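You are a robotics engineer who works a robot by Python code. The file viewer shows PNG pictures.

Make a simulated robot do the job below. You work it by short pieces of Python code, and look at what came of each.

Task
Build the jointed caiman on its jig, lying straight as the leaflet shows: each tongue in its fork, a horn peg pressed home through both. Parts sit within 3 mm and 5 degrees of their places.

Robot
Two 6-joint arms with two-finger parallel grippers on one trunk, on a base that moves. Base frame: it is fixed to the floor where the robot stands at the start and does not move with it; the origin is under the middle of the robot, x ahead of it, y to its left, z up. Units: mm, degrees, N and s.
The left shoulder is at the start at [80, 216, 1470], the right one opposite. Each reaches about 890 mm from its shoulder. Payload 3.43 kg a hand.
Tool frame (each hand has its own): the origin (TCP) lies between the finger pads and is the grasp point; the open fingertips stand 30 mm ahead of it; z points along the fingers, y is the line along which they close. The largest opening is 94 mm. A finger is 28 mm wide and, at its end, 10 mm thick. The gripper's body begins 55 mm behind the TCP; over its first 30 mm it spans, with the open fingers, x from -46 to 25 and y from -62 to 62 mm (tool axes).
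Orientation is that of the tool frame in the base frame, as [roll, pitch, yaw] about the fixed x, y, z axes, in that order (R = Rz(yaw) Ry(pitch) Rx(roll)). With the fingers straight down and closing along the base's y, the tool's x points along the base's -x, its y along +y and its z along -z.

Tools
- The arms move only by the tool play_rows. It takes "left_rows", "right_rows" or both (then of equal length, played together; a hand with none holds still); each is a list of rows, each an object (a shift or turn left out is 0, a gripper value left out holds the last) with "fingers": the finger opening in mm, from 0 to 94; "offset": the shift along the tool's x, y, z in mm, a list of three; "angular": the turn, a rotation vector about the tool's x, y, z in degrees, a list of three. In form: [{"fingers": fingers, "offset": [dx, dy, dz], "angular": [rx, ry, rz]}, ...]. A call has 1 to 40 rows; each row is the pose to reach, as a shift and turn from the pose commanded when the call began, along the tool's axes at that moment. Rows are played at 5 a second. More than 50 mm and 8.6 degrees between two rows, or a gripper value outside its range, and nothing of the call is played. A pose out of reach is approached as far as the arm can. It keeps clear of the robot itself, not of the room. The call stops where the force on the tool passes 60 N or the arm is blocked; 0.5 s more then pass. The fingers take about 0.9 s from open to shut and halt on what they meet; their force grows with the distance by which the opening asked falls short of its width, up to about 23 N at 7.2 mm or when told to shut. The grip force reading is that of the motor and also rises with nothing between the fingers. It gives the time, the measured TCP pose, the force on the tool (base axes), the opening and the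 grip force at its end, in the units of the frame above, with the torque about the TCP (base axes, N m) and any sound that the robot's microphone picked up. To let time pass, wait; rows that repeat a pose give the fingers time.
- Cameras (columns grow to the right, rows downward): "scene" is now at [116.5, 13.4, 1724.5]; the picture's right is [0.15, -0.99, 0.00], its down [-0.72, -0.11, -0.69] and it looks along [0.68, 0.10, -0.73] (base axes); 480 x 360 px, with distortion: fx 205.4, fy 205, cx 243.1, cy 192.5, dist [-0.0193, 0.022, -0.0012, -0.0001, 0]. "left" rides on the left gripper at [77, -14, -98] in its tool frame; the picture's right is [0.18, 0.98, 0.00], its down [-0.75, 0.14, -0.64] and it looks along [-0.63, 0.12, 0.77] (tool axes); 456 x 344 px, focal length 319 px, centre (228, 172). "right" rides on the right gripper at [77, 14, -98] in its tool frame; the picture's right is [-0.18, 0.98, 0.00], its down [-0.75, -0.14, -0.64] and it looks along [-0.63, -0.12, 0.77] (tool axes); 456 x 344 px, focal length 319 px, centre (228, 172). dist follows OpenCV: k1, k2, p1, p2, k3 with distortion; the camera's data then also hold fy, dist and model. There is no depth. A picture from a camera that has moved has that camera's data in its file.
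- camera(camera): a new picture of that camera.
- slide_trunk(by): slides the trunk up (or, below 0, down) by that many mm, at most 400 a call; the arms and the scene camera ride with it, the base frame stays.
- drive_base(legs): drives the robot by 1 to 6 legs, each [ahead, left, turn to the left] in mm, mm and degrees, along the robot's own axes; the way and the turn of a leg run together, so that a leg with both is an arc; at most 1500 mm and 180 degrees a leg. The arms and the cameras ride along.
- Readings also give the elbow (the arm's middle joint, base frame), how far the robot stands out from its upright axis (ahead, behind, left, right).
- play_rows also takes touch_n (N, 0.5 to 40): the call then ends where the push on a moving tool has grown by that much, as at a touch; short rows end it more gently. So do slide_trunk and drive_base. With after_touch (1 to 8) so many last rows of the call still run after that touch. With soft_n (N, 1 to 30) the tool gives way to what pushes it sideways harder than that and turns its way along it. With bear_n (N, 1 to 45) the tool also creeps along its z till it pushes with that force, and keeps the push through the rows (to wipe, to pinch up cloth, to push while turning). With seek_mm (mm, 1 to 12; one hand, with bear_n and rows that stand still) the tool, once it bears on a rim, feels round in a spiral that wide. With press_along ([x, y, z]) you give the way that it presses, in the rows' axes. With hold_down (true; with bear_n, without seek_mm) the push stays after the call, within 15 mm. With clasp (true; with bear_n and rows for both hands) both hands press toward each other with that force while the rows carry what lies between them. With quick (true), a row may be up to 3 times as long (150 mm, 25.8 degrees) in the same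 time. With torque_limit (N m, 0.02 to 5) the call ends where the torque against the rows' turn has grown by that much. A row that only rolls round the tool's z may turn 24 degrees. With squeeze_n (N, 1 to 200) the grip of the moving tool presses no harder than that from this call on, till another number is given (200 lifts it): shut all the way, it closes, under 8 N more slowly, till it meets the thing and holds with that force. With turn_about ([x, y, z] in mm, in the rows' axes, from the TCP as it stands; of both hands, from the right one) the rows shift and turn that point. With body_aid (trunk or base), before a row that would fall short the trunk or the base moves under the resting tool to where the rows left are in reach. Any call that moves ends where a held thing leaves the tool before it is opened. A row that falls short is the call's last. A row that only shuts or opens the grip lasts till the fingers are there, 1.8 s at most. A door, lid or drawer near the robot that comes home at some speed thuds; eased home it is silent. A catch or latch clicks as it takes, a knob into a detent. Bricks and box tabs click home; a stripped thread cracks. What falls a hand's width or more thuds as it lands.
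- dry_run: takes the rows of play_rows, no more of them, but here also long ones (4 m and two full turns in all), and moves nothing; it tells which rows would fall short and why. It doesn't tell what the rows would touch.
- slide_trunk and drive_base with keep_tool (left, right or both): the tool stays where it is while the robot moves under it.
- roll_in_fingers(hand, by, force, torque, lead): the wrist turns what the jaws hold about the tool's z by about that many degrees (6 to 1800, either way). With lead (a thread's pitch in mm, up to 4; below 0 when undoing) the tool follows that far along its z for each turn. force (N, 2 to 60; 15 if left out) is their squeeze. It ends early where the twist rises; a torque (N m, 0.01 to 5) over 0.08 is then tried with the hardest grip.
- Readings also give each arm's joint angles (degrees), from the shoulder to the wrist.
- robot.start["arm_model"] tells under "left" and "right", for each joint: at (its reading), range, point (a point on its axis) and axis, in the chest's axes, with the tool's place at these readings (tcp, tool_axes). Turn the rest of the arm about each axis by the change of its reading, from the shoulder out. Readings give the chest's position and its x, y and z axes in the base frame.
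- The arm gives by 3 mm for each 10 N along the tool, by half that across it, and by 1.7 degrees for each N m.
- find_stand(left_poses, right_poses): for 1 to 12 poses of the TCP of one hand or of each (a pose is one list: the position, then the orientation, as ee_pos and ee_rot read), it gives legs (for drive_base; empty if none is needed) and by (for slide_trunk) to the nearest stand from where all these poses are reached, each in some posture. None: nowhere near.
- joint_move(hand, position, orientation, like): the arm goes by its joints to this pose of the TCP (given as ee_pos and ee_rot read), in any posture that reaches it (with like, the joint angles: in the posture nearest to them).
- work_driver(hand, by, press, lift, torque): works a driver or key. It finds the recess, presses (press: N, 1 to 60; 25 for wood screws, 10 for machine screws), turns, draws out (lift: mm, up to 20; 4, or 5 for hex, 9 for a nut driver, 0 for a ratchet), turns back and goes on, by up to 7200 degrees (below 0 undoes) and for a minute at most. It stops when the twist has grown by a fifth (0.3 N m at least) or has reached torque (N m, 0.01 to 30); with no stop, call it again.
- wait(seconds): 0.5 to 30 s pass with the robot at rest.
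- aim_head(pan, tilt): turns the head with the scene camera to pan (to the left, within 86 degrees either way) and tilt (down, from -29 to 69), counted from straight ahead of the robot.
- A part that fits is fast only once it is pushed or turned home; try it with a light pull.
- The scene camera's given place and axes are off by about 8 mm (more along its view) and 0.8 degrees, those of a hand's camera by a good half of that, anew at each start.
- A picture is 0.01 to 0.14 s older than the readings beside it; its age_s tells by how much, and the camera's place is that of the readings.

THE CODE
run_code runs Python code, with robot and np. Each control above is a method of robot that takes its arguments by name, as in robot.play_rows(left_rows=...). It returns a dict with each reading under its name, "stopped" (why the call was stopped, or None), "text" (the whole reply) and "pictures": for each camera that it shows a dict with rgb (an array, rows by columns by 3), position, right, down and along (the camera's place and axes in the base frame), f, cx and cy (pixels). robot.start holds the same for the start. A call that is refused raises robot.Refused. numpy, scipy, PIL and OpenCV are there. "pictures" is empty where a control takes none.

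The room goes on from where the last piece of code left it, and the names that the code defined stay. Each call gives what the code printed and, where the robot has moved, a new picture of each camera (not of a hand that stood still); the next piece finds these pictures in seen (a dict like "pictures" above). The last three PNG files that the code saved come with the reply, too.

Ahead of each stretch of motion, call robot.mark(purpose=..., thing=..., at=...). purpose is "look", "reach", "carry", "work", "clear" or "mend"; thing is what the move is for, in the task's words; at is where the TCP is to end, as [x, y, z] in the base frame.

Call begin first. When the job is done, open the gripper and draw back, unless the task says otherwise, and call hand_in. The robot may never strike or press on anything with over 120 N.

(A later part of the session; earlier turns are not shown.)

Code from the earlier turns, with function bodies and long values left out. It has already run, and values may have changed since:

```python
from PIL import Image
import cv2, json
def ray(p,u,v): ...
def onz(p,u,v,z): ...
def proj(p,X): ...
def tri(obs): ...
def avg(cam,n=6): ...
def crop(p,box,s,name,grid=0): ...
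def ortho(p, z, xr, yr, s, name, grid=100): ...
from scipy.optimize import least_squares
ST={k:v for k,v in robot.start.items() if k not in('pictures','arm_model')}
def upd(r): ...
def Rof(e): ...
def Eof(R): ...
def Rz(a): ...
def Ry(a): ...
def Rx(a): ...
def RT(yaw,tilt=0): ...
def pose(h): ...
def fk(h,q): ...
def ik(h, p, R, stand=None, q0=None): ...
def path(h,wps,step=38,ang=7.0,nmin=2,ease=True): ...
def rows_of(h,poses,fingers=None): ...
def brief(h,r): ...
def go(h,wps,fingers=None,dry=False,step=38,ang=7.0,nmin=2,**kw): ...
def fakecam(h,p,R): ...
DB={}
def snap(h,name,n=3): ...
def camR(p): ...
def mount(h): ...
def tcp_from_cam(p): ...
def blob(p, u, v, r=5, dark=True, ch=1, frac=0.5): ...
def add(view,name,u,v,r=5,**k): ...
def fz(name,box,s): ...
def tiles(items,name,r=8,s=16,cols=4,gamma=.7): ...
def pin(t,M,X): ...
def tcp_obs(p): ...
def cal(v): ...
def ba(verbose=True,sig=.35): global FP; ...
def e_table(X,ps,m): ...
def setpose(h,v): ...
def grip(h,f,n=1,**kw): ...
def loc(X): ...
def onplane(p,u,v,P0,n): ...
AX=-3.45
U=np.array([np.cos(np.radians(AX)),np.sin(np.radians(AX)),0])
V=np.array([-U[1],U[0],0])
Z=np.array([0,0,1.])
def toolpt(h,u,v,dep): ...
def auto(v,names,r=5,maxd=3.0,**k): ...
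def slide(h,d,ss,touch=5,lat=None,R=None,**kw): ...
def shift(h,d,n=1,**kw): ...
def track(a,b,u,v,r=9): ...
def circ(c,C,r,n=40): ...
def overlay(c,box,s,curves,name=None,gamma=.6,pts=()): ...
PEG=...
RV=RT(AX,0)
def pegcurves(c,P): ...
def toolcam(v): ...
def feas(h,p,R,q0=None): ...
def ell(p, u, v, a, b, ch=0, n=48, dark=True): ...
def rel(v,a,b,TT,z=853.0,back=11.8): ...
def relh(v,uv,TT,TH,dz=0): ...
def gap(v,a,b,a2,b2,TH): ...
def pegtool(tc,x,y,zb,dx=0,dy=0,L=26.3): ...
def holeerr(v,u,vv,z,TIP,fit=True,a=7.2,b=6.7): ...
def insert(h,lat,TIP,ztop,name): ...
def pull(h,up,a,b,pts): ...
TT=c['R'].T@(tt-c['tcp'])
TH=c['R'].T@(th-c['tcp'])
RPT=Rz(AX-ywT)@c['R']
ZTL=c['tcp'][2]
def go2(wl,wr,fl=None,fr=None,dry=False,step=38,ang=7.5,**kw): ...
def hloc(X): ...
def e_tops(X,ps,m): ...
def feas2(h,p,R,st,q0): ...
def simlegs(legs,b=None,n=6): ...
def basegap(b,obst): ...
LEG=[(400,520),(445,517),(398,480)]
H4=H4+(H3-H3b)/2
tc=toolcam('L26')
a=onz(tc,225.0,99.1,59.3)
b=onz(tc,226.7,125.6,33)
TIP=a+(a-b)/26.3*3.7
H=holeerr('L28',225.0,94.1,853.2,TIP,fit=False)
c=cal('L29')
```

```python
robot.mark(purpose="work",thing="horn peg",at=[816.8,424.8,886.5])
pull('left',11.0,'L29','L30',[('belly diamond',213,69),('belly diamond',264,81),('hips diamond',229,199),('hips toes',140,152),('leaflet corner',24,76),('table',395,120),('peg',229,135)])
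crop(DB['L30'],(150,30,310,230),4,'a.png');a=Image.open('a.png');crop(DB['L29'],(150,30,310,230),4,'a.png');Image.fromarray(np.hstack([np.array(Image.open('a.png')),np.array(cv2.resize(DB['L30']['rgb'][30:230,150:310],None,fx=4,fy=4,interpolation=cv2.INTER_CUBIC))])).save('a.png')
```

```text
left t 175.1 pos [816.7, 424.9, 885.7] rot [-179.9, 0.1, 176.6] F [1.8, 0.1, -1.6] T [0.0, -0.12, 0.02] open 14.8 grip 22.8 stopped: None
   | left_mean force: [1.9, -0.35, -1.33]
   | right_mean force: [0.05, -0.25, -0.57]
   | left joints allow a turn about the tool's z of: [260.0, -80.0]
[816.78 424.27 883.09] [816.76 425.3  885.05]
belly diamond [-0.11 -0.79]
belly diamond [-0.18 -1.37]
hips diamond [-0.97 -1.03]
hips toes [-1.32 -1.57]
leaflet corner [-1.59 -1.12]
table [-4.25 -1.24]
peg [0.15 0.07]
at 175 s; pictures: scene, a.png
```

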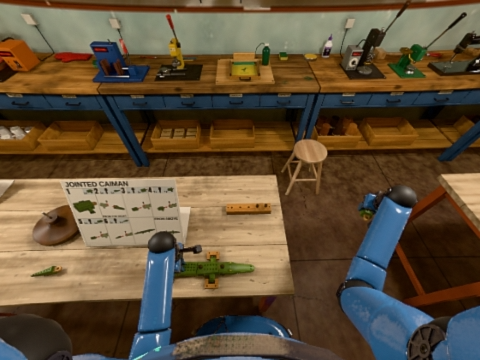

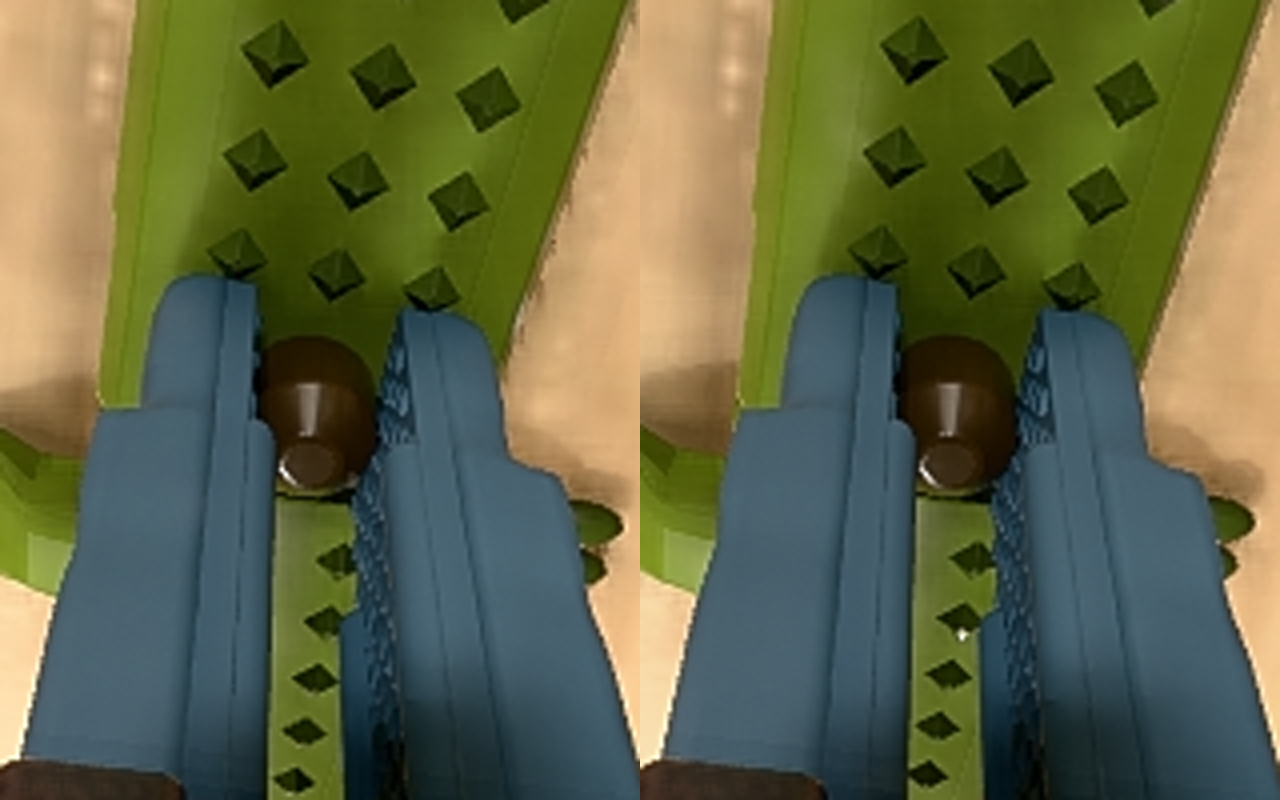

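```python
p0,R0=pose('left')
r=upd(robot.play_rows(left_rows=rows_of('left',[(p0+Z*s-U*x,R0) for s,x in ((.8,-.2),(1.6,-.3),(1.6,-.3),(1.6,-.3))])));brief('left',r)
snap('left','L31');print(cal('L31')['tcp'])
for nm,u,v in [('belly diamond',213,68),('belly diamond',264,80),('hips diamond',228,198),('hips toes',139,151),('leaflet corner',23,75),('peg',229,135)]: print(nm,track('L30','L31',u,v,7)-[u,v])
```

```text
left t 176.0 pos [815.6, 425.6, 886.7] rot [-179.9, 0.0, 176.7] F [0.0, 0.1, -1.4] T [-0.03, -0.06, -0.03] open 14.8 grip 23.1 stopped: None
   | left_mean force: [-0.22, -0.6, -1.18]
   | right_mean force: [0.23, 0.16, -0.77]
   | left joints allow a turn about the tool's z of: [260.0, -80.0]
[816.09 426.   885.98]
belly diamond [-0.34 -0.32]
belly diamond [-0.27 -0.46]
hips diamond [-0.14 -0.17]
hips toes [ 0.12 -0.48]
leaflet corner [ 0.53 -0.75]
peg [-0.02 -0.16]
at 176 s; pictures: scene
```

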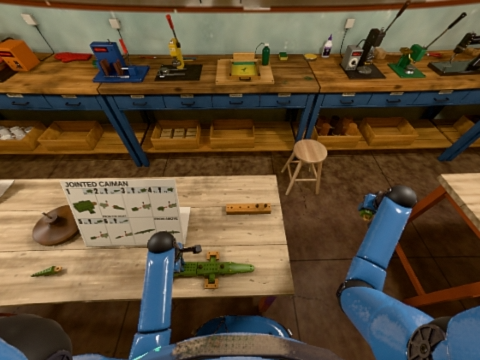

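```python
p0,R0=pose('left')
rows=rows_of('left',[(p0-Z*2.2,R0)]*2);rows[1]['fingers']=32.
robot.mark(purpose="clear",thing="horn peg",at=[865,425,945])
r=upd(robot.play_rows(left_rows=rows));brief('left',r)
p0,R0=pose('left')
go('left',[(p0+26*Z,RV),((865,423,945),RT(AX,2))],fingers=56,step=28)
p=snap('left','L32');c=cal('L32');print(proj(c,H4))
overlay(c,(130,0,330,230),5,[circ(c,H4,4.2)],'a.png',gamma=.9)
robot.mark(purpose="reach",thing="caiman tail tip",at=[965,423,945])
r=upd(robot.drive_base(legs=[[-8,100,0]]));print(r['text'])
snap('left','L33');snap('right','R54');
```

```text
left t 176.7 pos [816.8, 426.0, 885.8] rot [-179.9, 0.0, 176.6] F [-0.3, 0.1, 0.0] T [-0.01, 0.0, -0.02] open 31.5 grip 0.0 stopped: None
   | left joints allow a turn about the tool's z of: [260.0, -80.0]
left t 178.2 pos [864.5, 421.3, 944.6] rot [-179.9, 1.7, 176.6] F [-0.3, 0.2, -0.3] T [-0.01, 0.02, 0.02] open 55.6 grip 0.1 stopped: None
   | left joints allow a turn about the tool's z of: [250.0, -90.0]
[[221.45 121.85]]
time_s: 180.0
left_ee_pos: [966.5, 420.7, 942.1]
left_ee_rot: [-179.9, 1.7, 176.6]
left_force: [0.5, -0.3, -0.6]
left_ft_torque: [0.0, 0.02, 0.0]
left_opening: 55.6
left_grip_force: 0.1
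left_joint angles: [13.3, -11.0, 0.0, 122.6, -1.8, -111.1, 77.9]
left_elbow: [919.3, 726.4, 1065.6]
right_ee_pos: [174.1, 301.4, 992.1]
right_ee_rot: [-179.8, 24.9, 63.6]
right_force: [0.8, 0.8, -0.3]
right_ft_torque: [-0.02, -0.02, -0.02]
right_opening: 36.8
right_grip_force: 23.0
right_joint angles: [33.0, 17.3, 0.0, 94.7, 4.8, -87.4, -10.9]
right_elbow: [400.9, 623.1, 1096.5]
trunk travel left (down, up): [-760.0, 80.0]
robot x, y, heading: [713.5, 790.3, -94.9]
stands out: [572.0, 403.0, 339.0, 537.0]
chest position: [713.7, 794.8, 1428.4]
chest axes: [[-0.0908, -0.9959, -0.0001], [0.9959, -0.0908, -0.0008], [0.0008, -0.0002, 1.0]]
head pan, tilt: [-0.1, 54.1]
stops so far: 4
at 180 s; pictures: scene, right, left, a.png
```

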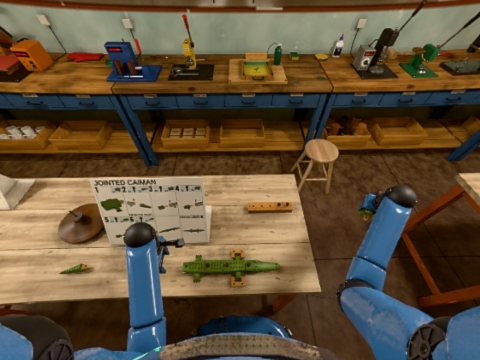

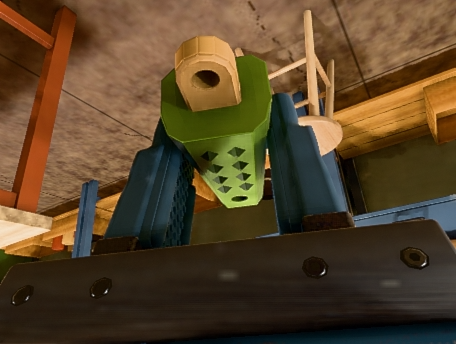

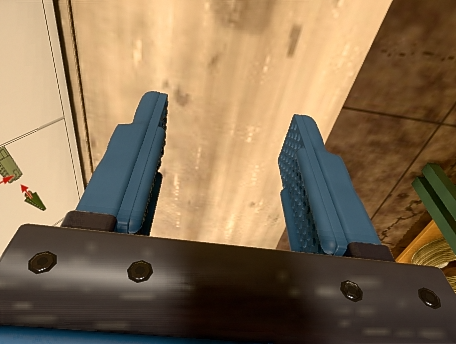

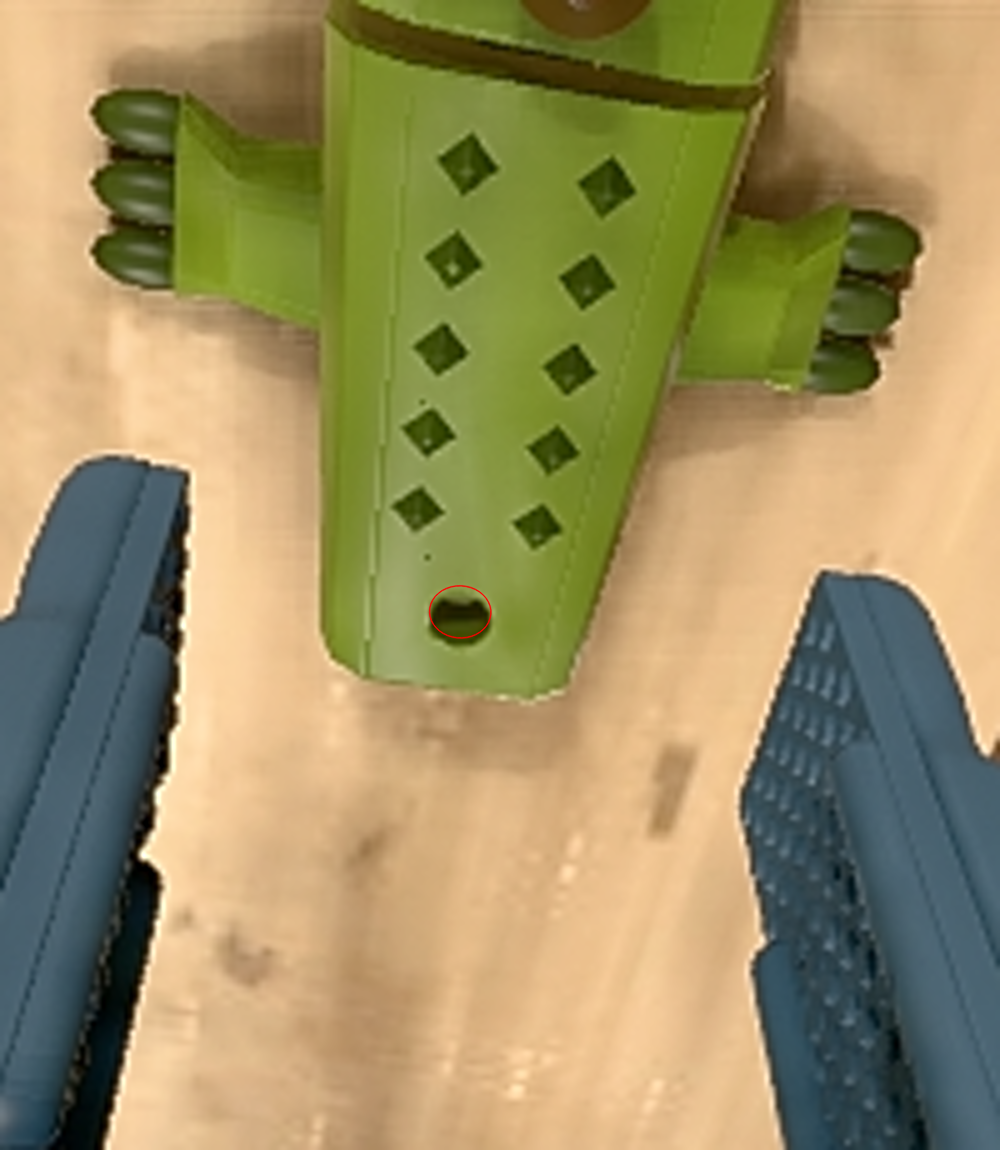

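```python
c=cal('L32');H4=(onz(c,221.4,123.3,853.2)+H4)/2;print(H4)
Pm=H4-RPT@TT;Pm[2]=ZTL;print(Pm)
setpose('left','L33');setpose('right','R54')
wl=[((1150,412,940),RT(0,10)),((1300,388,915),RT(3,18))]
wr=[((480,375,975),RT(-68,25)),((780,400,940),RT(-16,25)),((897,388,906),RPT)]
print(feas('right',Pm+32*U,RPT),feas('left',(1340,390,853),RT(3,18)))
go2(wl,wr,dry=True)
robot.mark(purpose="carry",thing="caiman tail",at=Pm.tolist())
go2(wl,wr,fl=48,step=42)
p=snap('right','R55');c=cal('R55');print(c['tcp'],Eof(c['R']),proj(c,H4),ell(p,205.5,79,14,9.5,0))
overlay(c,(230,0,400,110),6,[circ(c,H4,4.2)],'a.png',gamma=.9)
p=snap('left','L34');crop(p,(150,0,330,200),5,'b.png',10)
```

```text
[899.86 421.72 853.2 ]
[938.51 419.22 853.64]
(1150, 1500) (1190, 1500)
21 every row is in reach
left t 184.2 pos [1300.5, 387.0, 916.3] rot [-180.0, 17.9, -177.1] F [-0.4, 0.3, 0.8] T [-0.02, -0.03, -0.03] open 47.8 grip 0.1 stopped: None
   | left joints allow a turn about the tool's z of: [210.0, -120.0]
   | right joints allow a turn about the tool's z of: [210.0, -120.0]
right t 184.2 pos [897.9, 391.1, 906.5] rot [179.8, 24.6, 176.8] F [0.2, -0.2, -0.6] T [-0.02, 0.02, 0.02] open 36.8 grip 22.6 stopped: None
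   | left joints allow a turn about the tool's z of: [210.0, -120.0]
   | right joints allow a turn about the tool's z of: [210.0, -120.0]
[897.43 389.78 906.06] [179.67  24.79 176.71] [[288.54  58.7 ]] (array([205.24,  79.14]), 18.90224838256836, 28.251392364501953)
at 184 s; pictures: scene, right, left, a.png, b.png
```

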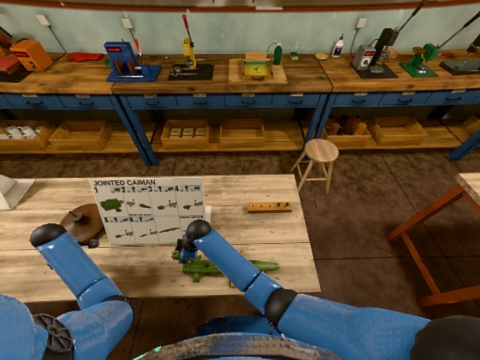

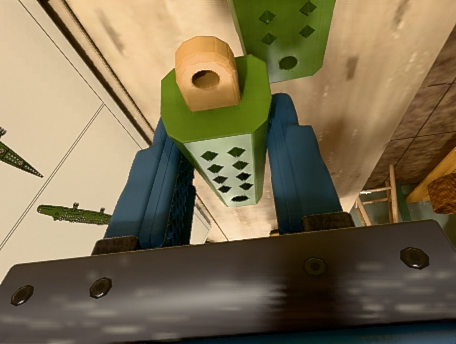

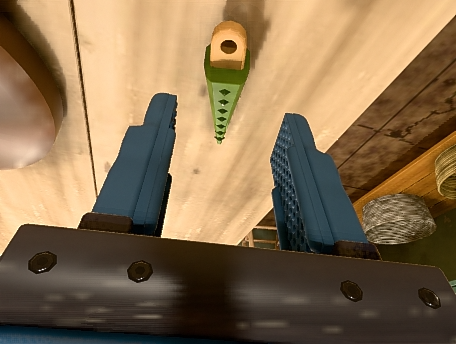

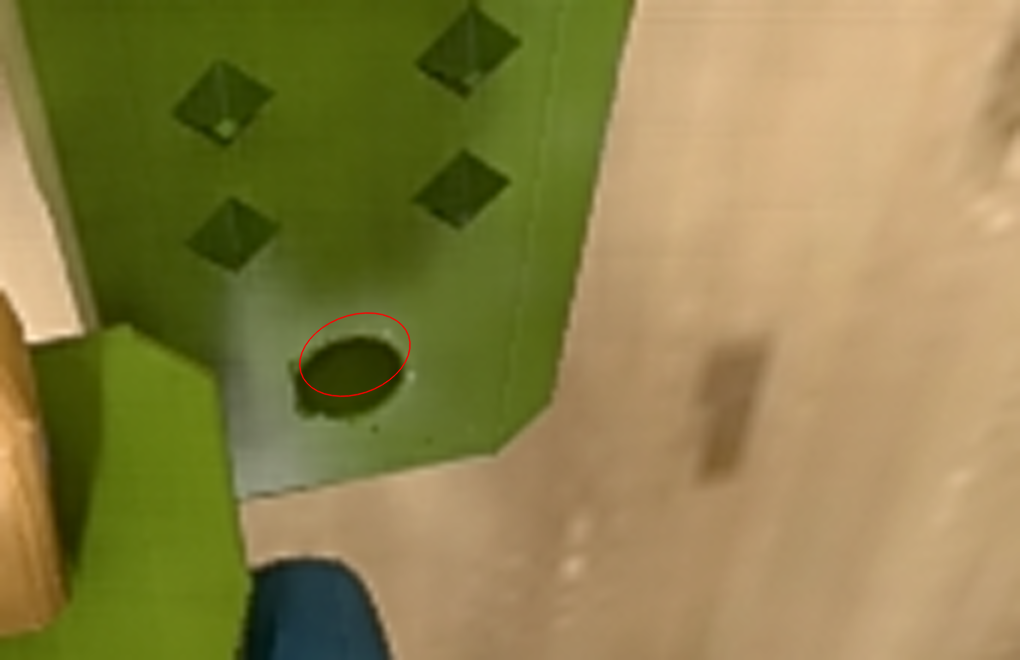

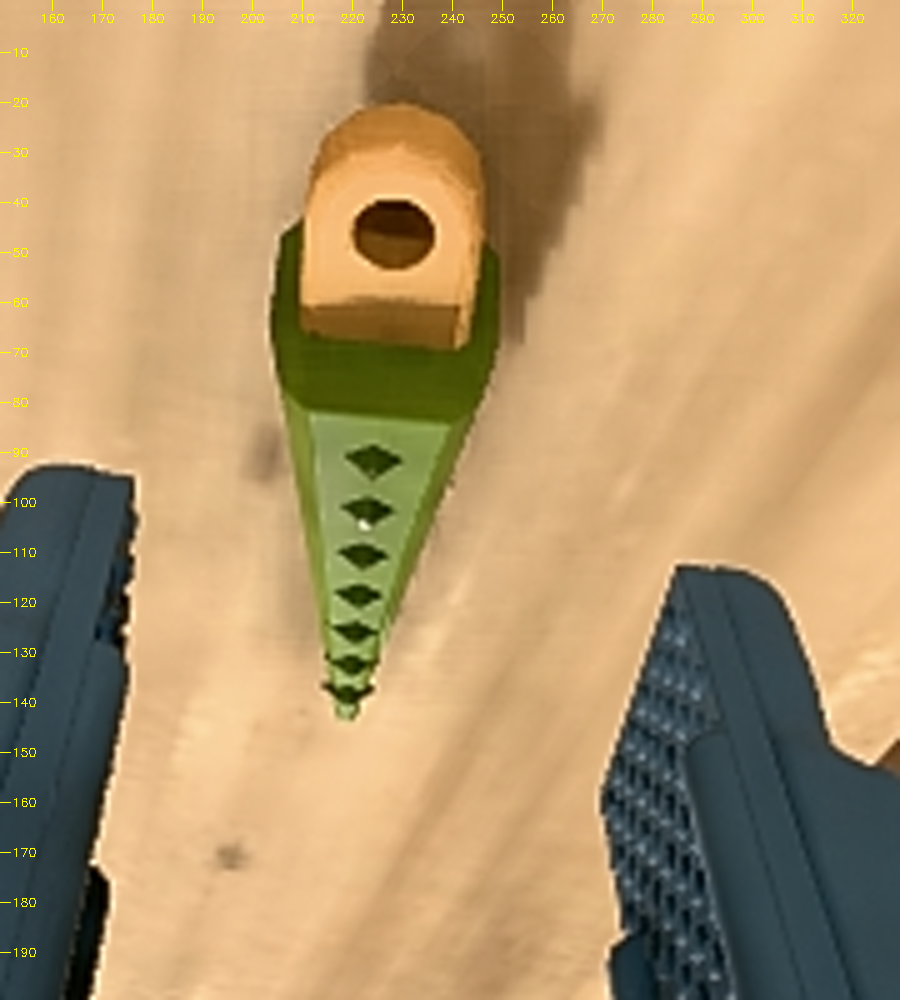

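```python
c=cal('R55');H4r=onz(c,*ell(DB['R55'],288,62.3,9.2,6.6,1)[0],853.2);print(H4r)
Pm=H4r-RPT@TT;Pm[2]=ZTL
setpose('right','R55')
go('right',[(Pm+26*U-7*V+32*Z,RPT),(Pm+31*U+5.5*Z,RPT)],step=24)
p=snap('right','R56');c=cal('R56');print(c['tcp'],Eof(c['R']),'tongue',c['tcp']+c['R']@TT)
crop(p,(110,0,310,150),5,'a.png',10)
```

```text
[902.22 421.17 853.2 ]
right t 186.3 pos [973.5, 416.5, 861.0] rot [-179.7, 25.0, 177.0] F [0.9, -0.3, -0.6] T [-0.01, -0.01, 0.02] open 36.8 grip 22.7 stopped: None
   | right joints allow a turn about the tool's z of: [210.0, -130.0]
[972.67 415.95 860.91] [-179.69   25.07  176.98] tongue [934.05 418.41 847.95]
at 186 s; pictures: scene, right, a.png
```

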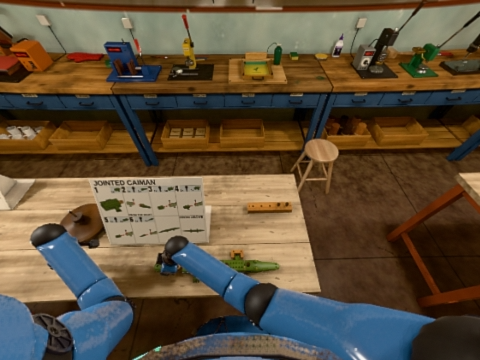

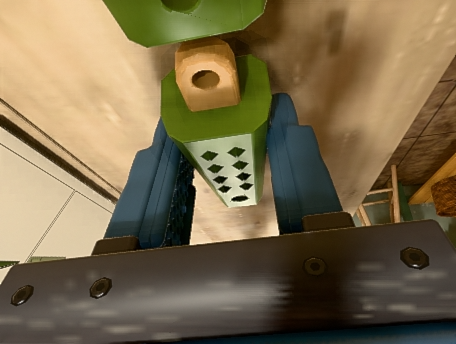

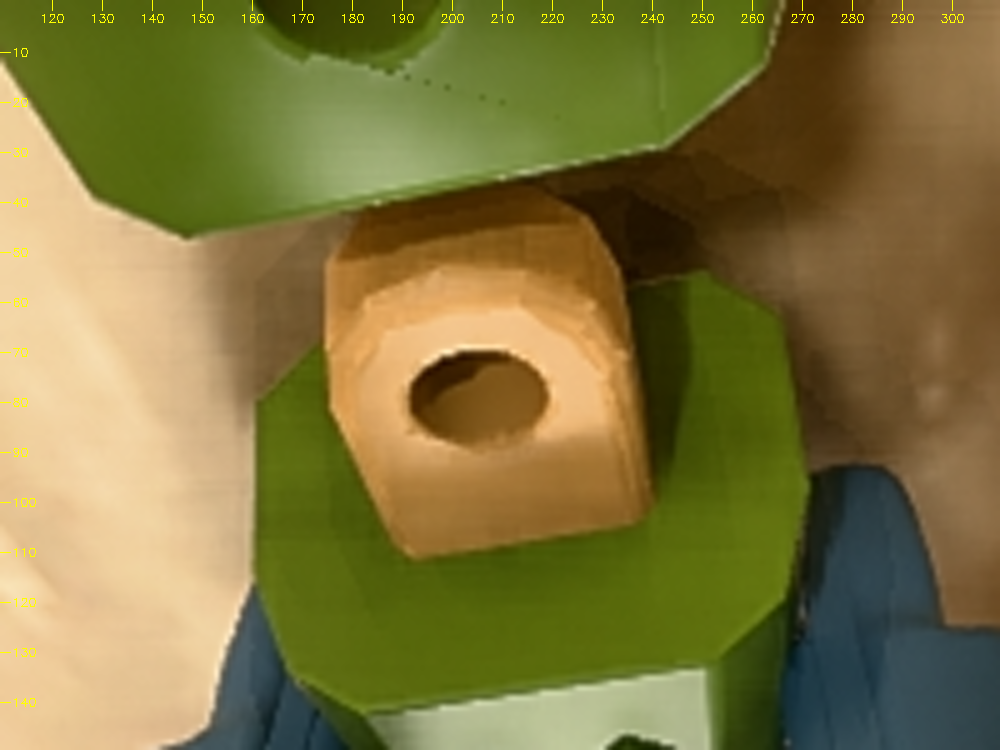

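```python
du,dv=rel('R56',(146.5,47.2),(242,29),TT,z=853.2,back=12)
setpose('right','R56');h=cal('R56')['tcp'][2]-ZTL
r=slide('right',-Z,[h-5.2,h-3.2,h-2,h-1,h-.2,h+.6,h+1.4,h+2.2,h+3],touch=2,lat=-dv*V*.6-2*U)
p=snap('right','R57');c=cal('R57');print(c['tcp'],Eof(c['R']),ell(p,205.5,79,14,9.5,0))
crop(p,(110,0,310,150),5,'a.png',10)
```

```text
edge w 23.9 yaw -2.6 hole [902.1  421.69 853.2 ] tongue [934.05 418.41 847.95] dU 32.09 dV -1.36
right t 187.8 pos [970.2, 416.8, 851.9] rot [-179.7, 25.0, 177.0] F [0.1, -0.6, 1.4] T [0.0, 0.01, 0.02] open 36.7 grip 22.6 stopped: stopped in row 5 (right hand): the force on the tool changed by as much as was asked; the commanded pose now lies on the row's line, as far along as the tool got
   | right joints allow a turn about the tool's z of: [210.0, -130.0]
   | stopped in row 5 (right hand): the force on the tool changed by as much as was asked; the commanded pose now lies on the row's line, as far along as the tool got
[969.76 416.39 853.77] [-179.73   25.06  176.97] (array([205.13,  78.69]), 19.88946533203125, 27.94550895690918)
at 188 s; pictures: scene, right, a.png
```

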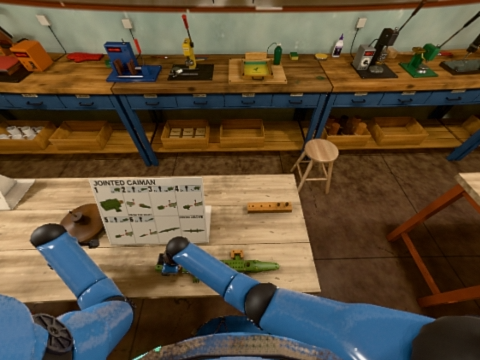

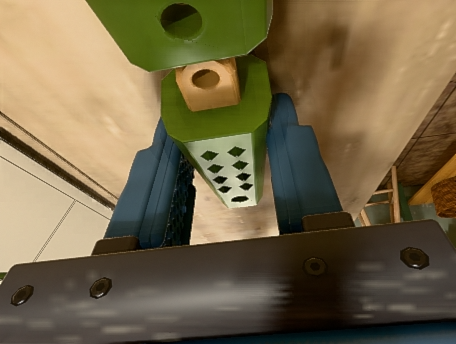

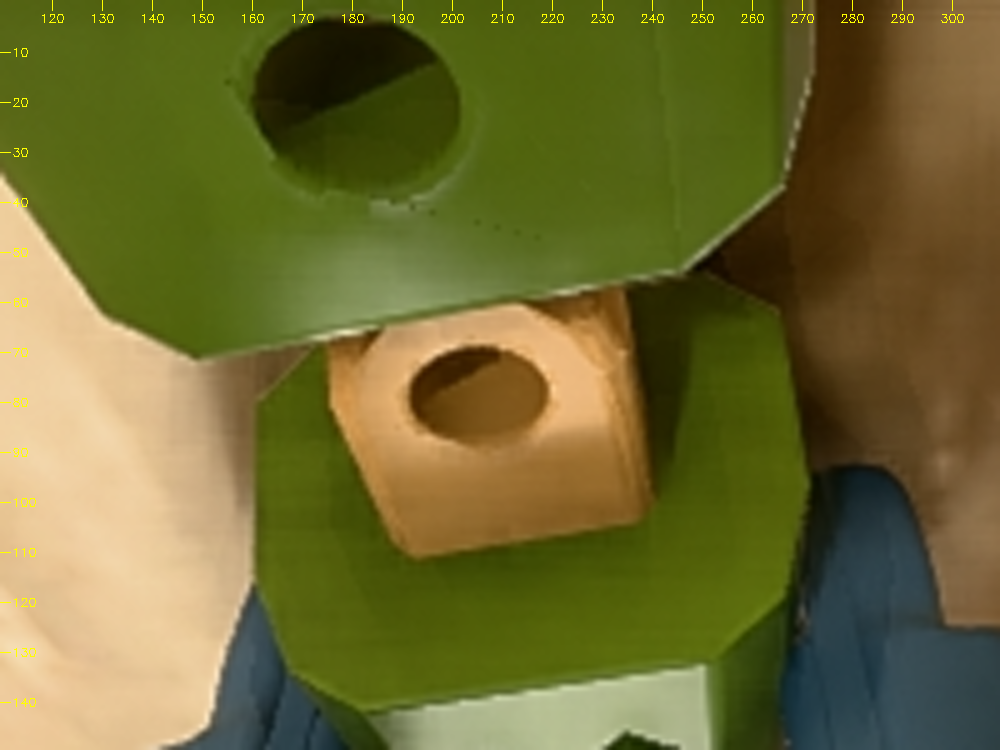

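```python
du,dv=relh('R57',(180.3,21),TT,TH,+.7)
setpose('right','R57');D=du-1.2
r=slide('right',-U,[2.5,5,7.5,10,14,18,22,D-3,D-1.5,D],touch=4,lat=-dv*V*.7+.5*Z)
p=snap('right','R58');c=cal('R58');print(c['tcp'],Eof(c['R']))
crop(p,(130,50,310,190),6,'a.png',10)
```

```text
hole [900.18 422.17 853.42] tongue [931.14 418.84 840.83] dU 31.11 dV -1.45
right t 190.2 pos [940.3, 420.7, 854.4] rot [-179.7, 25.0, 177.0] F [-0.1, 0.2, -0.6] T [0.0, 0.0, 0.01] open 36.7 grip 22.2 stopped: None
   | right joints allow a turn about the tool's z of: [210.0, -130.0]
[939.92 419.57 855.12] [-179.65   25.15  176.96]
at 190 s; pictures: scene, right, a.png
```

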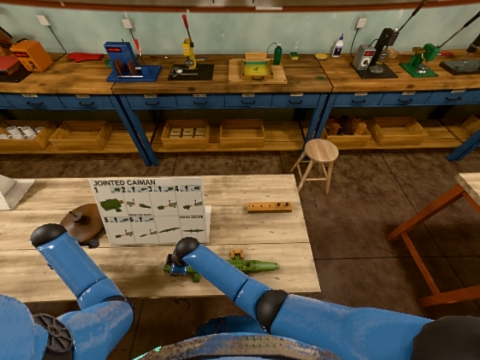

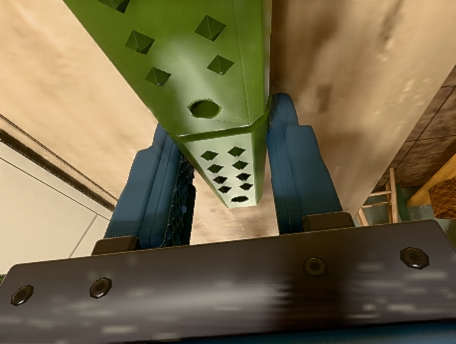

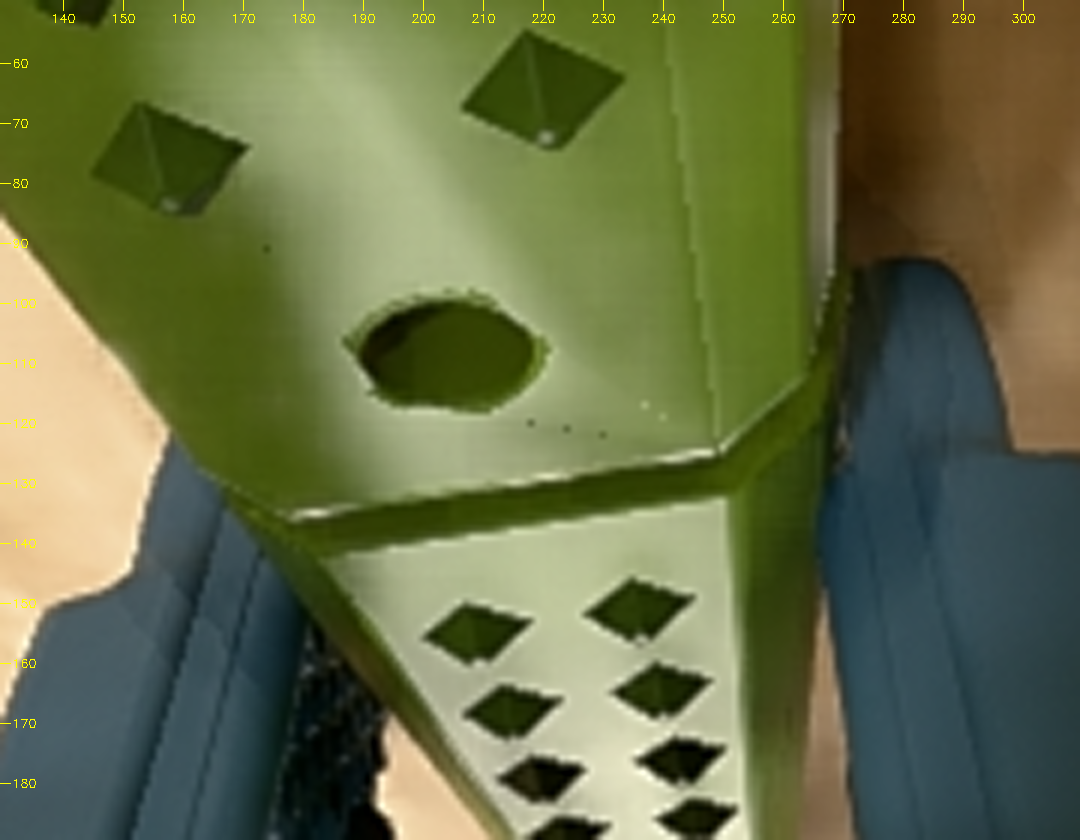

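```python
TH2=TH+cal('R58')['R'].T@(0.8*Z)
g,l=gap('R58',(178,136.3),(249.3,125),(183.3,142.3),(250.5,132),TH2);relh('R58',(204.3,108.5),TT,TH2)
setpose('right','R58')
shift('right',-.7*Z-.3*l*V)
p=snap('right','R59');print(cal('R59')['tcp'])
crop(p,(130,50,310,190),6,'a.png',10)
```

```text
gap 4.05 lateral 0.28 widths 23.1 22.5 yaws -1.7 -1.9
hole [899.03 421.95 854.93] tongue [901.31 422.04 842.11] dU 2.27 dV 0.23
right t 191.3 pos [939.8, 420.4, 853.9] rot [-179.7, 25.0, 177.0] F [0.5, 0.1, 0.9] T [0.01, -0.01, 0.03] open 36.7 grip 22.7 stopped: None
   | right joints allow a turn about the tool's z of: [210.0, -130.0]
[939.42 419.26 854.68]
at 191 s; pictures: scene, a.png
```

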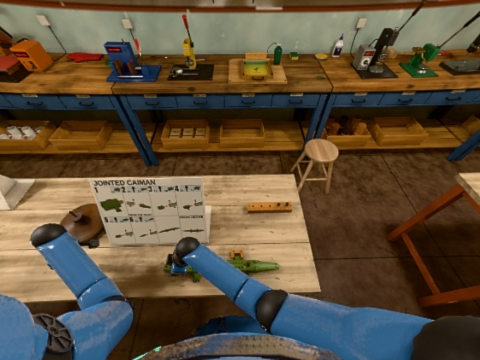

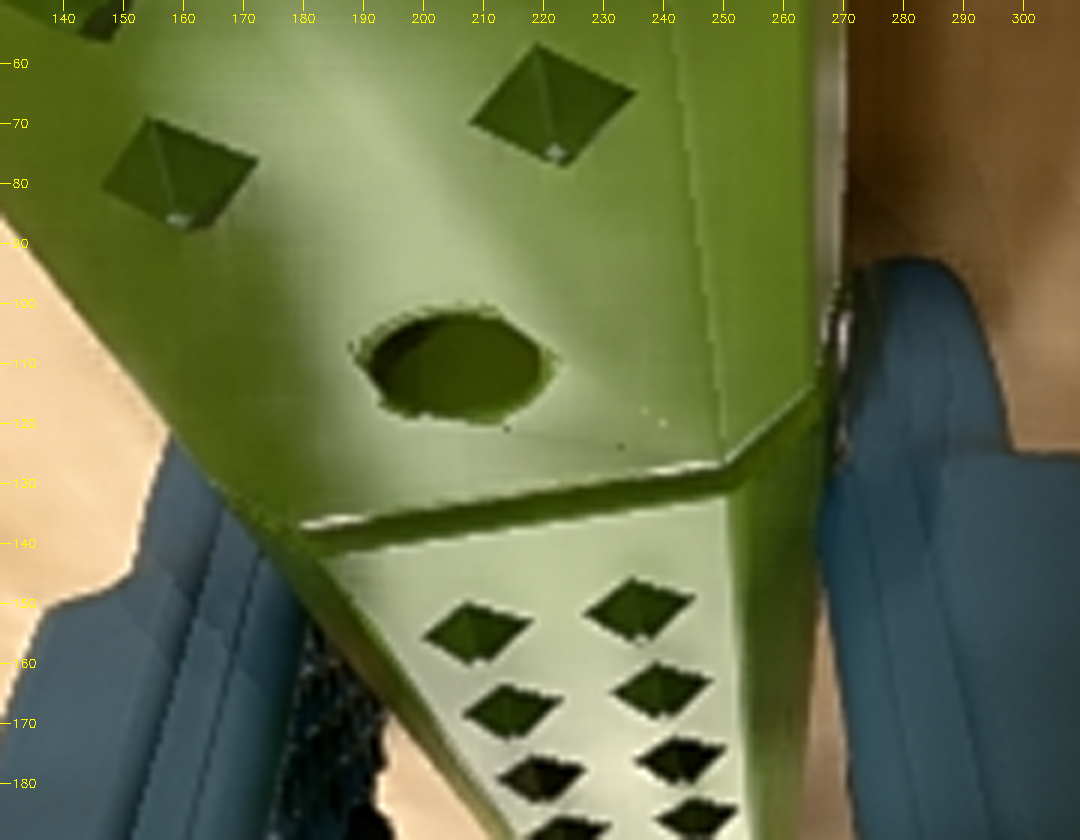

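```python
gap('R59',(179.7,138),(250.5,127),(183.3,142.3),(250.5,132),TH2)
robot.mark(purpose="clear",thing="caiman tail",at=[900,415,930])
grip('right',52)
snap('right','R60');setpose('right','R60');p0,R0=pose('right')
go('right',[(p0+np.array([-6,0,38]),RT(AX,19)),((898,415,930),RV)],step=30,ang=6)
p=snap('right','R61')
crop(p,(160,0,340,220),5,'a.png',10)
```

```text
gap 2.89 lateral 0.04 widths 23.2 22.5 yaws -1.9 -1.9
right t 192.1 pos [939.8, 419.4, 853.7] rot [-179.7, 25.0, 177.0] F [-0.1, 0.1, -0.2] T [0.01, 0.0, 0.03] open 51.7 grip 0.0 stopped: None
   | left_mean force: [0.21, -0.4, -0.38]
   | right_mean force: [0.23, -0.19, 0.4]
   | right joints allow a turn about the tool's z of: [210.0, -130.0]
right t 193.6 pos [905.0, 417.1, 928.2] rot [179.7, 3.1, 176.7] F [-0.7, -0.3, -0.2] T [0.01, -0.01, 0.0] open 51.7 grip 0.0 stopped: None
   | right hand out of reach, approached as far as the arm can: row 6 (row 6: the arm would meet the robot's body; short by 8.0 mm and 3.0 degrees)
   | right joints allow a turn about the tool's z of: [200.0, -130.0]
at 194 s; pictures: scene, right, a.png
```

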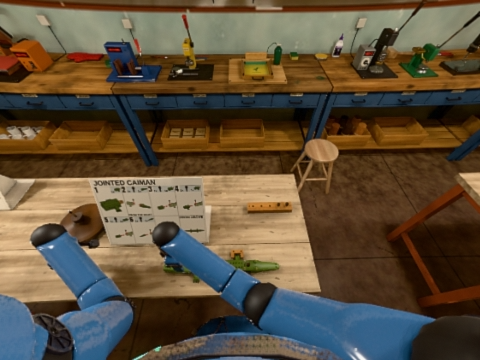

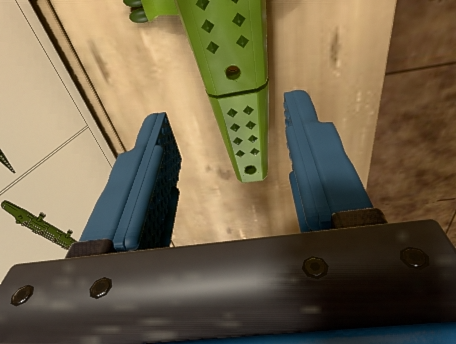

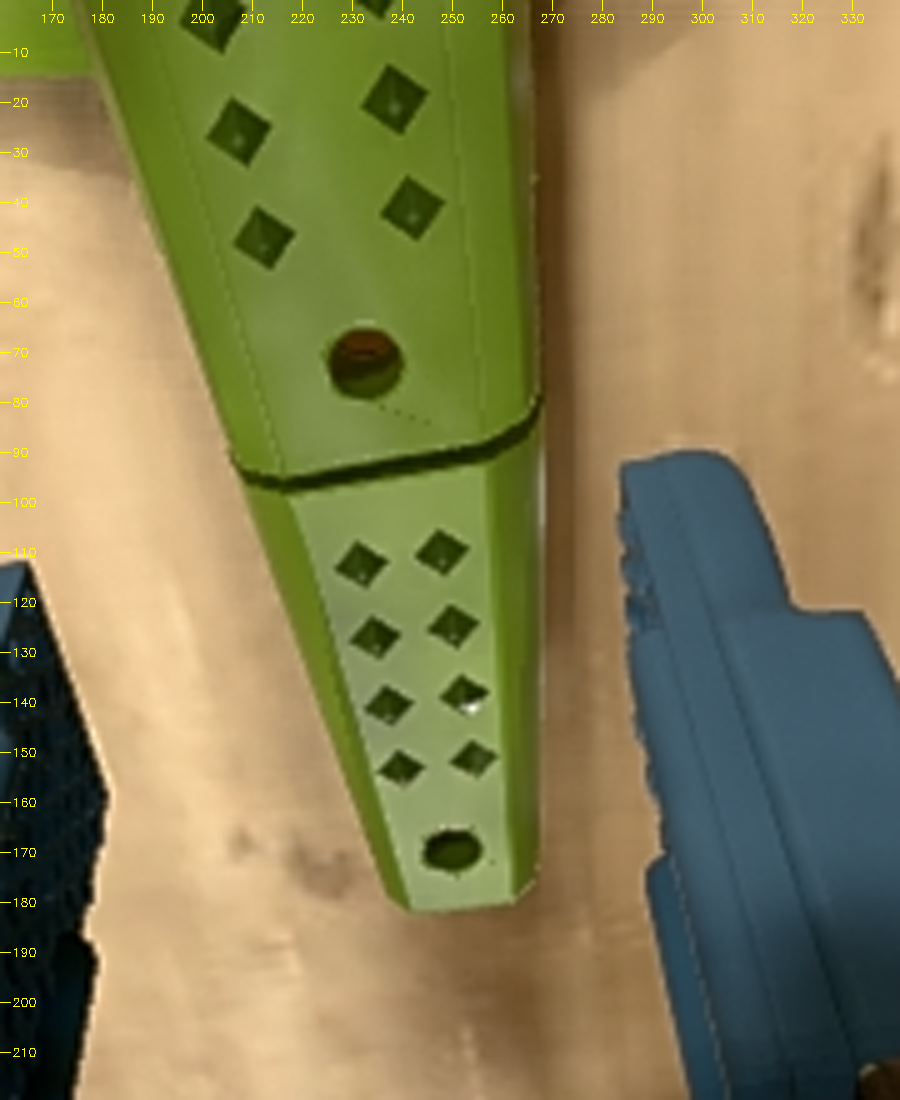

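```python
c=cal('R61');H4=onz(c,*ell(DB['R61'],232.3,72,7.5,7,1)[0],853.2);H5=onz(c,*ell(DB['R61'],249.7,169.3,6,4.3,1)[0],852.4);print(H4,H5,np.degrees(np.arctan2(*(H5-H4)[1::-1])),np.linalg.norm(H5-H4))
print(ST['right_joint angles'],ST['right_elbow'],ST['chest position'])
def dry(h,poses):
    r=robot.dry_run(**{h+'_rows':rows_of(h,[(np.array(p,float),R) for p,R in poses])});print(r['text'])
for nm,H in (('H4',H4),('H5',H5)):
    for z in (936,921,900,876):
        print(nm,z,ik('right',np.r_[H[:2],z],RV)[0],end=' ');dry('right',[(np.r_[H[:2],z],RV)])
for nm,P in (('peg4',PEG[3]),('peg5',PEG[4])):
    print(nm,feas('left',P+32*Z,RV),feas('right',P+32*Z,RV))
```

```text
[900.82 421.31 853.2 ] [976.57 416.83 852.4 ] -3.387656887490057 75.88471491124658
[-57.0, 26.2, 0.0, 72.7, 2.0, -96.6, -34.6] [643.6, 616.4, 1120.2] [712.5, 793.8, 1429.0]
H4 936 [ -57.96   26.22    0.     74.1     0.01 -100.34  -33.49] right hand would fall short: row 1 (row 1: the arm would meet the robot's body; short by 10.0 mm and 3.0 degrees; no clear posture reaches the last pose from here; it does with the base 0.0 mm ahead and 100.0 to the left; it does with the tool turned by [15.0, -1.0, 0.0] degrees about the base axes; with body_aid the robot looks for a place from which the rows are in reach)
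H4 921 [-57.96  26.11   0.    71.59   0.01 -97.71 -33.49] right hand would fall short: row 1 (row 1: the arm would meet the robot's body; short by 9.0 mm and 3.0 degrees; no clear posture reaches the last pose from here; it does with the base 0.0 mm ahead and 100.0 to the left; it does with the tool turned by [15.0, -1.0, 0.0] degrees about the base axes; with body_aid the robot looks for a place from which the rows are in reach)
H4 900 [-57.96  26.16   0.    67.73   0.01 -93.91 -33.49] right hand would fall short: row 1 (row 1: the arm would meet the robot's body; short by 29.0 mm and 3.0 degrees; no clear posture reaches the last pose from here; it does with the base 0.0 mm ahead and 100.0 to the left; it does with the tool turned by [10.0, -11.0, 0.0] degrees about the base axes; with body_aid the robot looks for a place from which the rows are in reach)
H4 876 [-57.96  26.58   0.    62.74   0.01 -89.34 -33.49] right hand would fall short: row 1 (row 1: the arm would meet the robot's body; short by 52.0 mm and 4.0 degrees; no clear posture reaches the last pose from here; it does with the base 0.0 mm ahead and 100.0 to the left; it does with the tool turned by [10.0, -11.0, 0.0] degrees about the base axes; with body_aid the robot looks for a place from which the rows are in reach)
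H5 936 [-62.12  39.49   0.    51.38   0.01 -90.89 -29.32] right hand would fall short: row 1 (row 1: the arm would meet the robot's body; short by 72.0 mm and 4.0 degrees; no clear posture reaches the last pose from here; it does with the base 0.0 mm ahead and 100.0 to the left; it does with the tool turned by [-2.0, -30.0, 0.0] degrees about the base axes; with body_aid the robot looks for a place from which the rows are in reach)
H5 921 [-62.12  39.99   0.    47.76   0.01 -87.77 -29.32] right hand would fall short: row 1 (row 1: the arm would meet the robot's body; short by 72.0 mm and 4.0 degrees; no clear posture reaches the last pose from here; it does with the base 0.0 mm ahead and 100.0 to the left; it does with the tool turned by [-2.0, -30.0, 0.0] degrees about the base axes; with body_aid the robot looks for a place from which the rows are in reach)
H5 900 [-62.12  41.21   0.    41.68   0.01 -82.91 -29.32] right hand would fall short: row 1 (row 1: the arm would meet the robot's body; short by 77.0 mm and 4.0 degrees; no clear posture reaches the last pose from here; it does with the base 0.0 mm ahead and 100.0 to the left; it does with the tool turned by [-2.0, -30.0, 0.0] degrees about the base axes; with body_aid the robot looks for a place from which the rows are in reach)
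H5 876 [-62.13  43.91   0.    32.06   0.01 -75.99 -29.33] right hand would fall short: row 1 (row 1: the arm would meet the robot's body; short by 88.0 mm and 4.0 degrees; no clear posture reaches the last pose from here; it does with the base 0.0 mm ahead and 100.0 to the left; it does with the tool turned by [-2.0, -30.0, 0.0] degrees about the base axes; with body_aid the robot looks for a place from which the rows are in reach)
peg4 (1150, 1170) (1260, 1480)
peg5 None (1260, 1480)
at 194 s; pictures: scene
```

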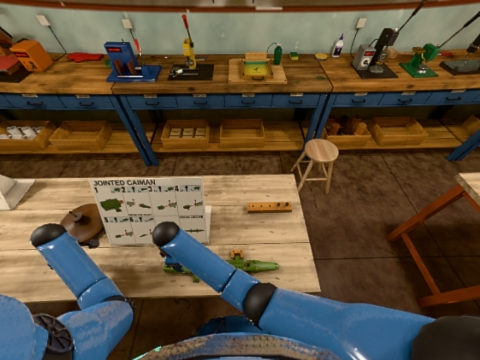

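```python
b0=np.array(ST['robot x, y, heading'])
s=least_squares(lambda x: simlegs([[x[0],x[1],15]],n=2)[-1][:2]-[772,798],[0,50]);legs=[[round(s.x[0]),round(s.x[1]),15]];print(legs,[round(basegap(b,LEG)) for b in simlegs(legs)])
st=(772,798,-80,1429)
for nm,h,p,R in [('H4','right',H4+30*Z,RV),('H4up','right',H4+90*Z,RV),('H5','right',H5+22*Z,RV),('peg','right',PEG[4]+32*Z,RV),('pegup','right',PEG[3]+85*Z,RV),('tip','left',(1335,390,853),RT(3,18)),('tipplace','left',H5+[35,0,0],RT(AX,18)),('tipup','left',H5+[35,0,70],RT(AX,18))]: print(nm,*ik(h,p,R,st))
robot.mark(purpose="reach",thing="horn peg",at=ST['right_ee_pos'])
r=upd(robot.drive_base(legs=legs,keep_tool='both'));print(r['text'])
for nm,H in (('H4',H4),('H5',H5)):
    dry('right',[(np.r_[H[:2],940],RV),(np.r_[H[:2],874],RV)])
```

```text
[[-5, 59, 15]] [66, 65, 67, 71, 77, 86]
H4 [-41.47   9.92   0.    88.43   0.01 -98.37 -35.08] 0.0 [ 650.87  620.38 1078.64]
H4up [ -41.47   11.08    0.     97.75    0.01 -108.84  -35.08] 0.0 [ 656.39  615.98 1080.71]
H5 [-46.66  20.88   0.    71.38   0.01 -92.28 -29.88] 0.0 [ 710.29  592.03 1103.84]
peg [  23.99   28.8     0.     61.32   -0.    -90.14 -100.54] 0.0 [ 523.34  481.11 1129.52]
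pegup [  19.64   27.42    0.     73.09   -0.   -100.53  -96.19] 0.0 [ 539.96  485.07 1124.62]
tip [ 26.46  17.47   0.    70.77 -15.25 -78.5   58.32] 0.0 [1083.75  641.06 1094.69]
tipplace [-18.43  -2.56   0.    95.95 -17.98 -94.76  93.69] 0.0 [ 995.08  736.38 1065.55]
tipup [ -18.43   -1.99    0.    107.91  -18.74 -106.68   89.68] 0.0 [ 994.54  732.75 1065.78]
time_s: 196.3
left_ee_pos: [1301.0, 385.1, 916.5]
left_ee_rot: [179.9, 18.1, -177.1]
left_force: [-0.1, -0.5, -0.1]
left_ft_torque: [0.05, 0.03, 0.0]
left_opening: 47.8
left_grip_force: 0.0
left_joint angles: [22.6, 14.3, 0.0, 86.8, -15.7, -91.8, 58.7]
left_elbow: [1067.1, 652.2, 1087.0]
right_ee_pos: [904.8, 416.6, 928.6]
right_ee_rot: [179.7, 3.4, 176.6]
right_force: [0.0, 0.6, -0.5]
right_ft_torque: [0.0, 0.01, -0.01]
right_opening: 51.7
right_grip_force: 0.0
right_joint angles: [-40.2, 10.6, 0.0, 95.8, 2.3, -103.8, -36.1]
right_elbow: [652.3, 621.3, 1081.3]
trunk travel left (down, up): [-760.0, 80.0]
robot x, y, heading: [772.8, 801.1, -80.5]
stands out: [547.0, 383.0, 477.0, 368.0]
chest position: [772.8, 801.8, 1427.8]
chest axes: [[0.1693, -0.9856, -0.0004], [0.9856, 0.1693, -0.0005], [0.0005, -0.0003, 1.0]]
head pan, tilt: [-0.1, 54.1]
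stops so far: 4
every row is in reach
every row is in reach
at 196 s; pictures: scene
```

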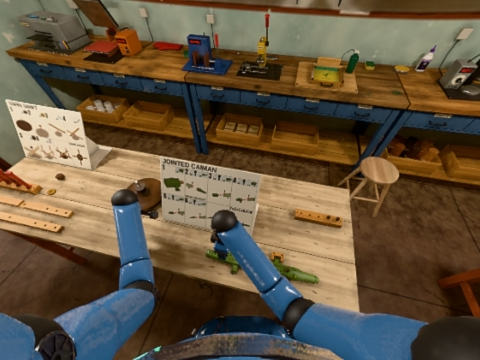

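```python
PEG[3]=np.array([486.1,171.2,856.2]);g=PEG[3]+32.5*Z
snap('right','R62');setpose('right','R62')
robot.mark(purpose="reach",thing="horn peg",at=g.tolist())
wp=[((745,370,938),RV),((540,212,936),RV),(g+[5,4,30],RV),(g+11*Z,RV)]
go('right',wp,fingers=30,step=38)
p=snap('right','R63');c=cal('R63');print(c['tcp'],Eof(c['R']))
overlay(c,(170,0,300,160),7,pegcurves(c,PEG[3])+pegcurves(c,PEG[4]),'a.png');
```

```text
right t 199.8 pos [486.8, 172.7, 898.1] rot [179.7, 0.0, 176.5] F [-1.0, -0.4, -0.1] T [-0.02, 0.02, 0.02] open 29.5 grip 0.1 stopped: None
   | right joints allow a turn about the tool's z of: [260.0, -70.0]
[486.62 171.93 899.61] [179.75   0.04 176.53]
at 200 s; pictures: scene, right, a.png
```

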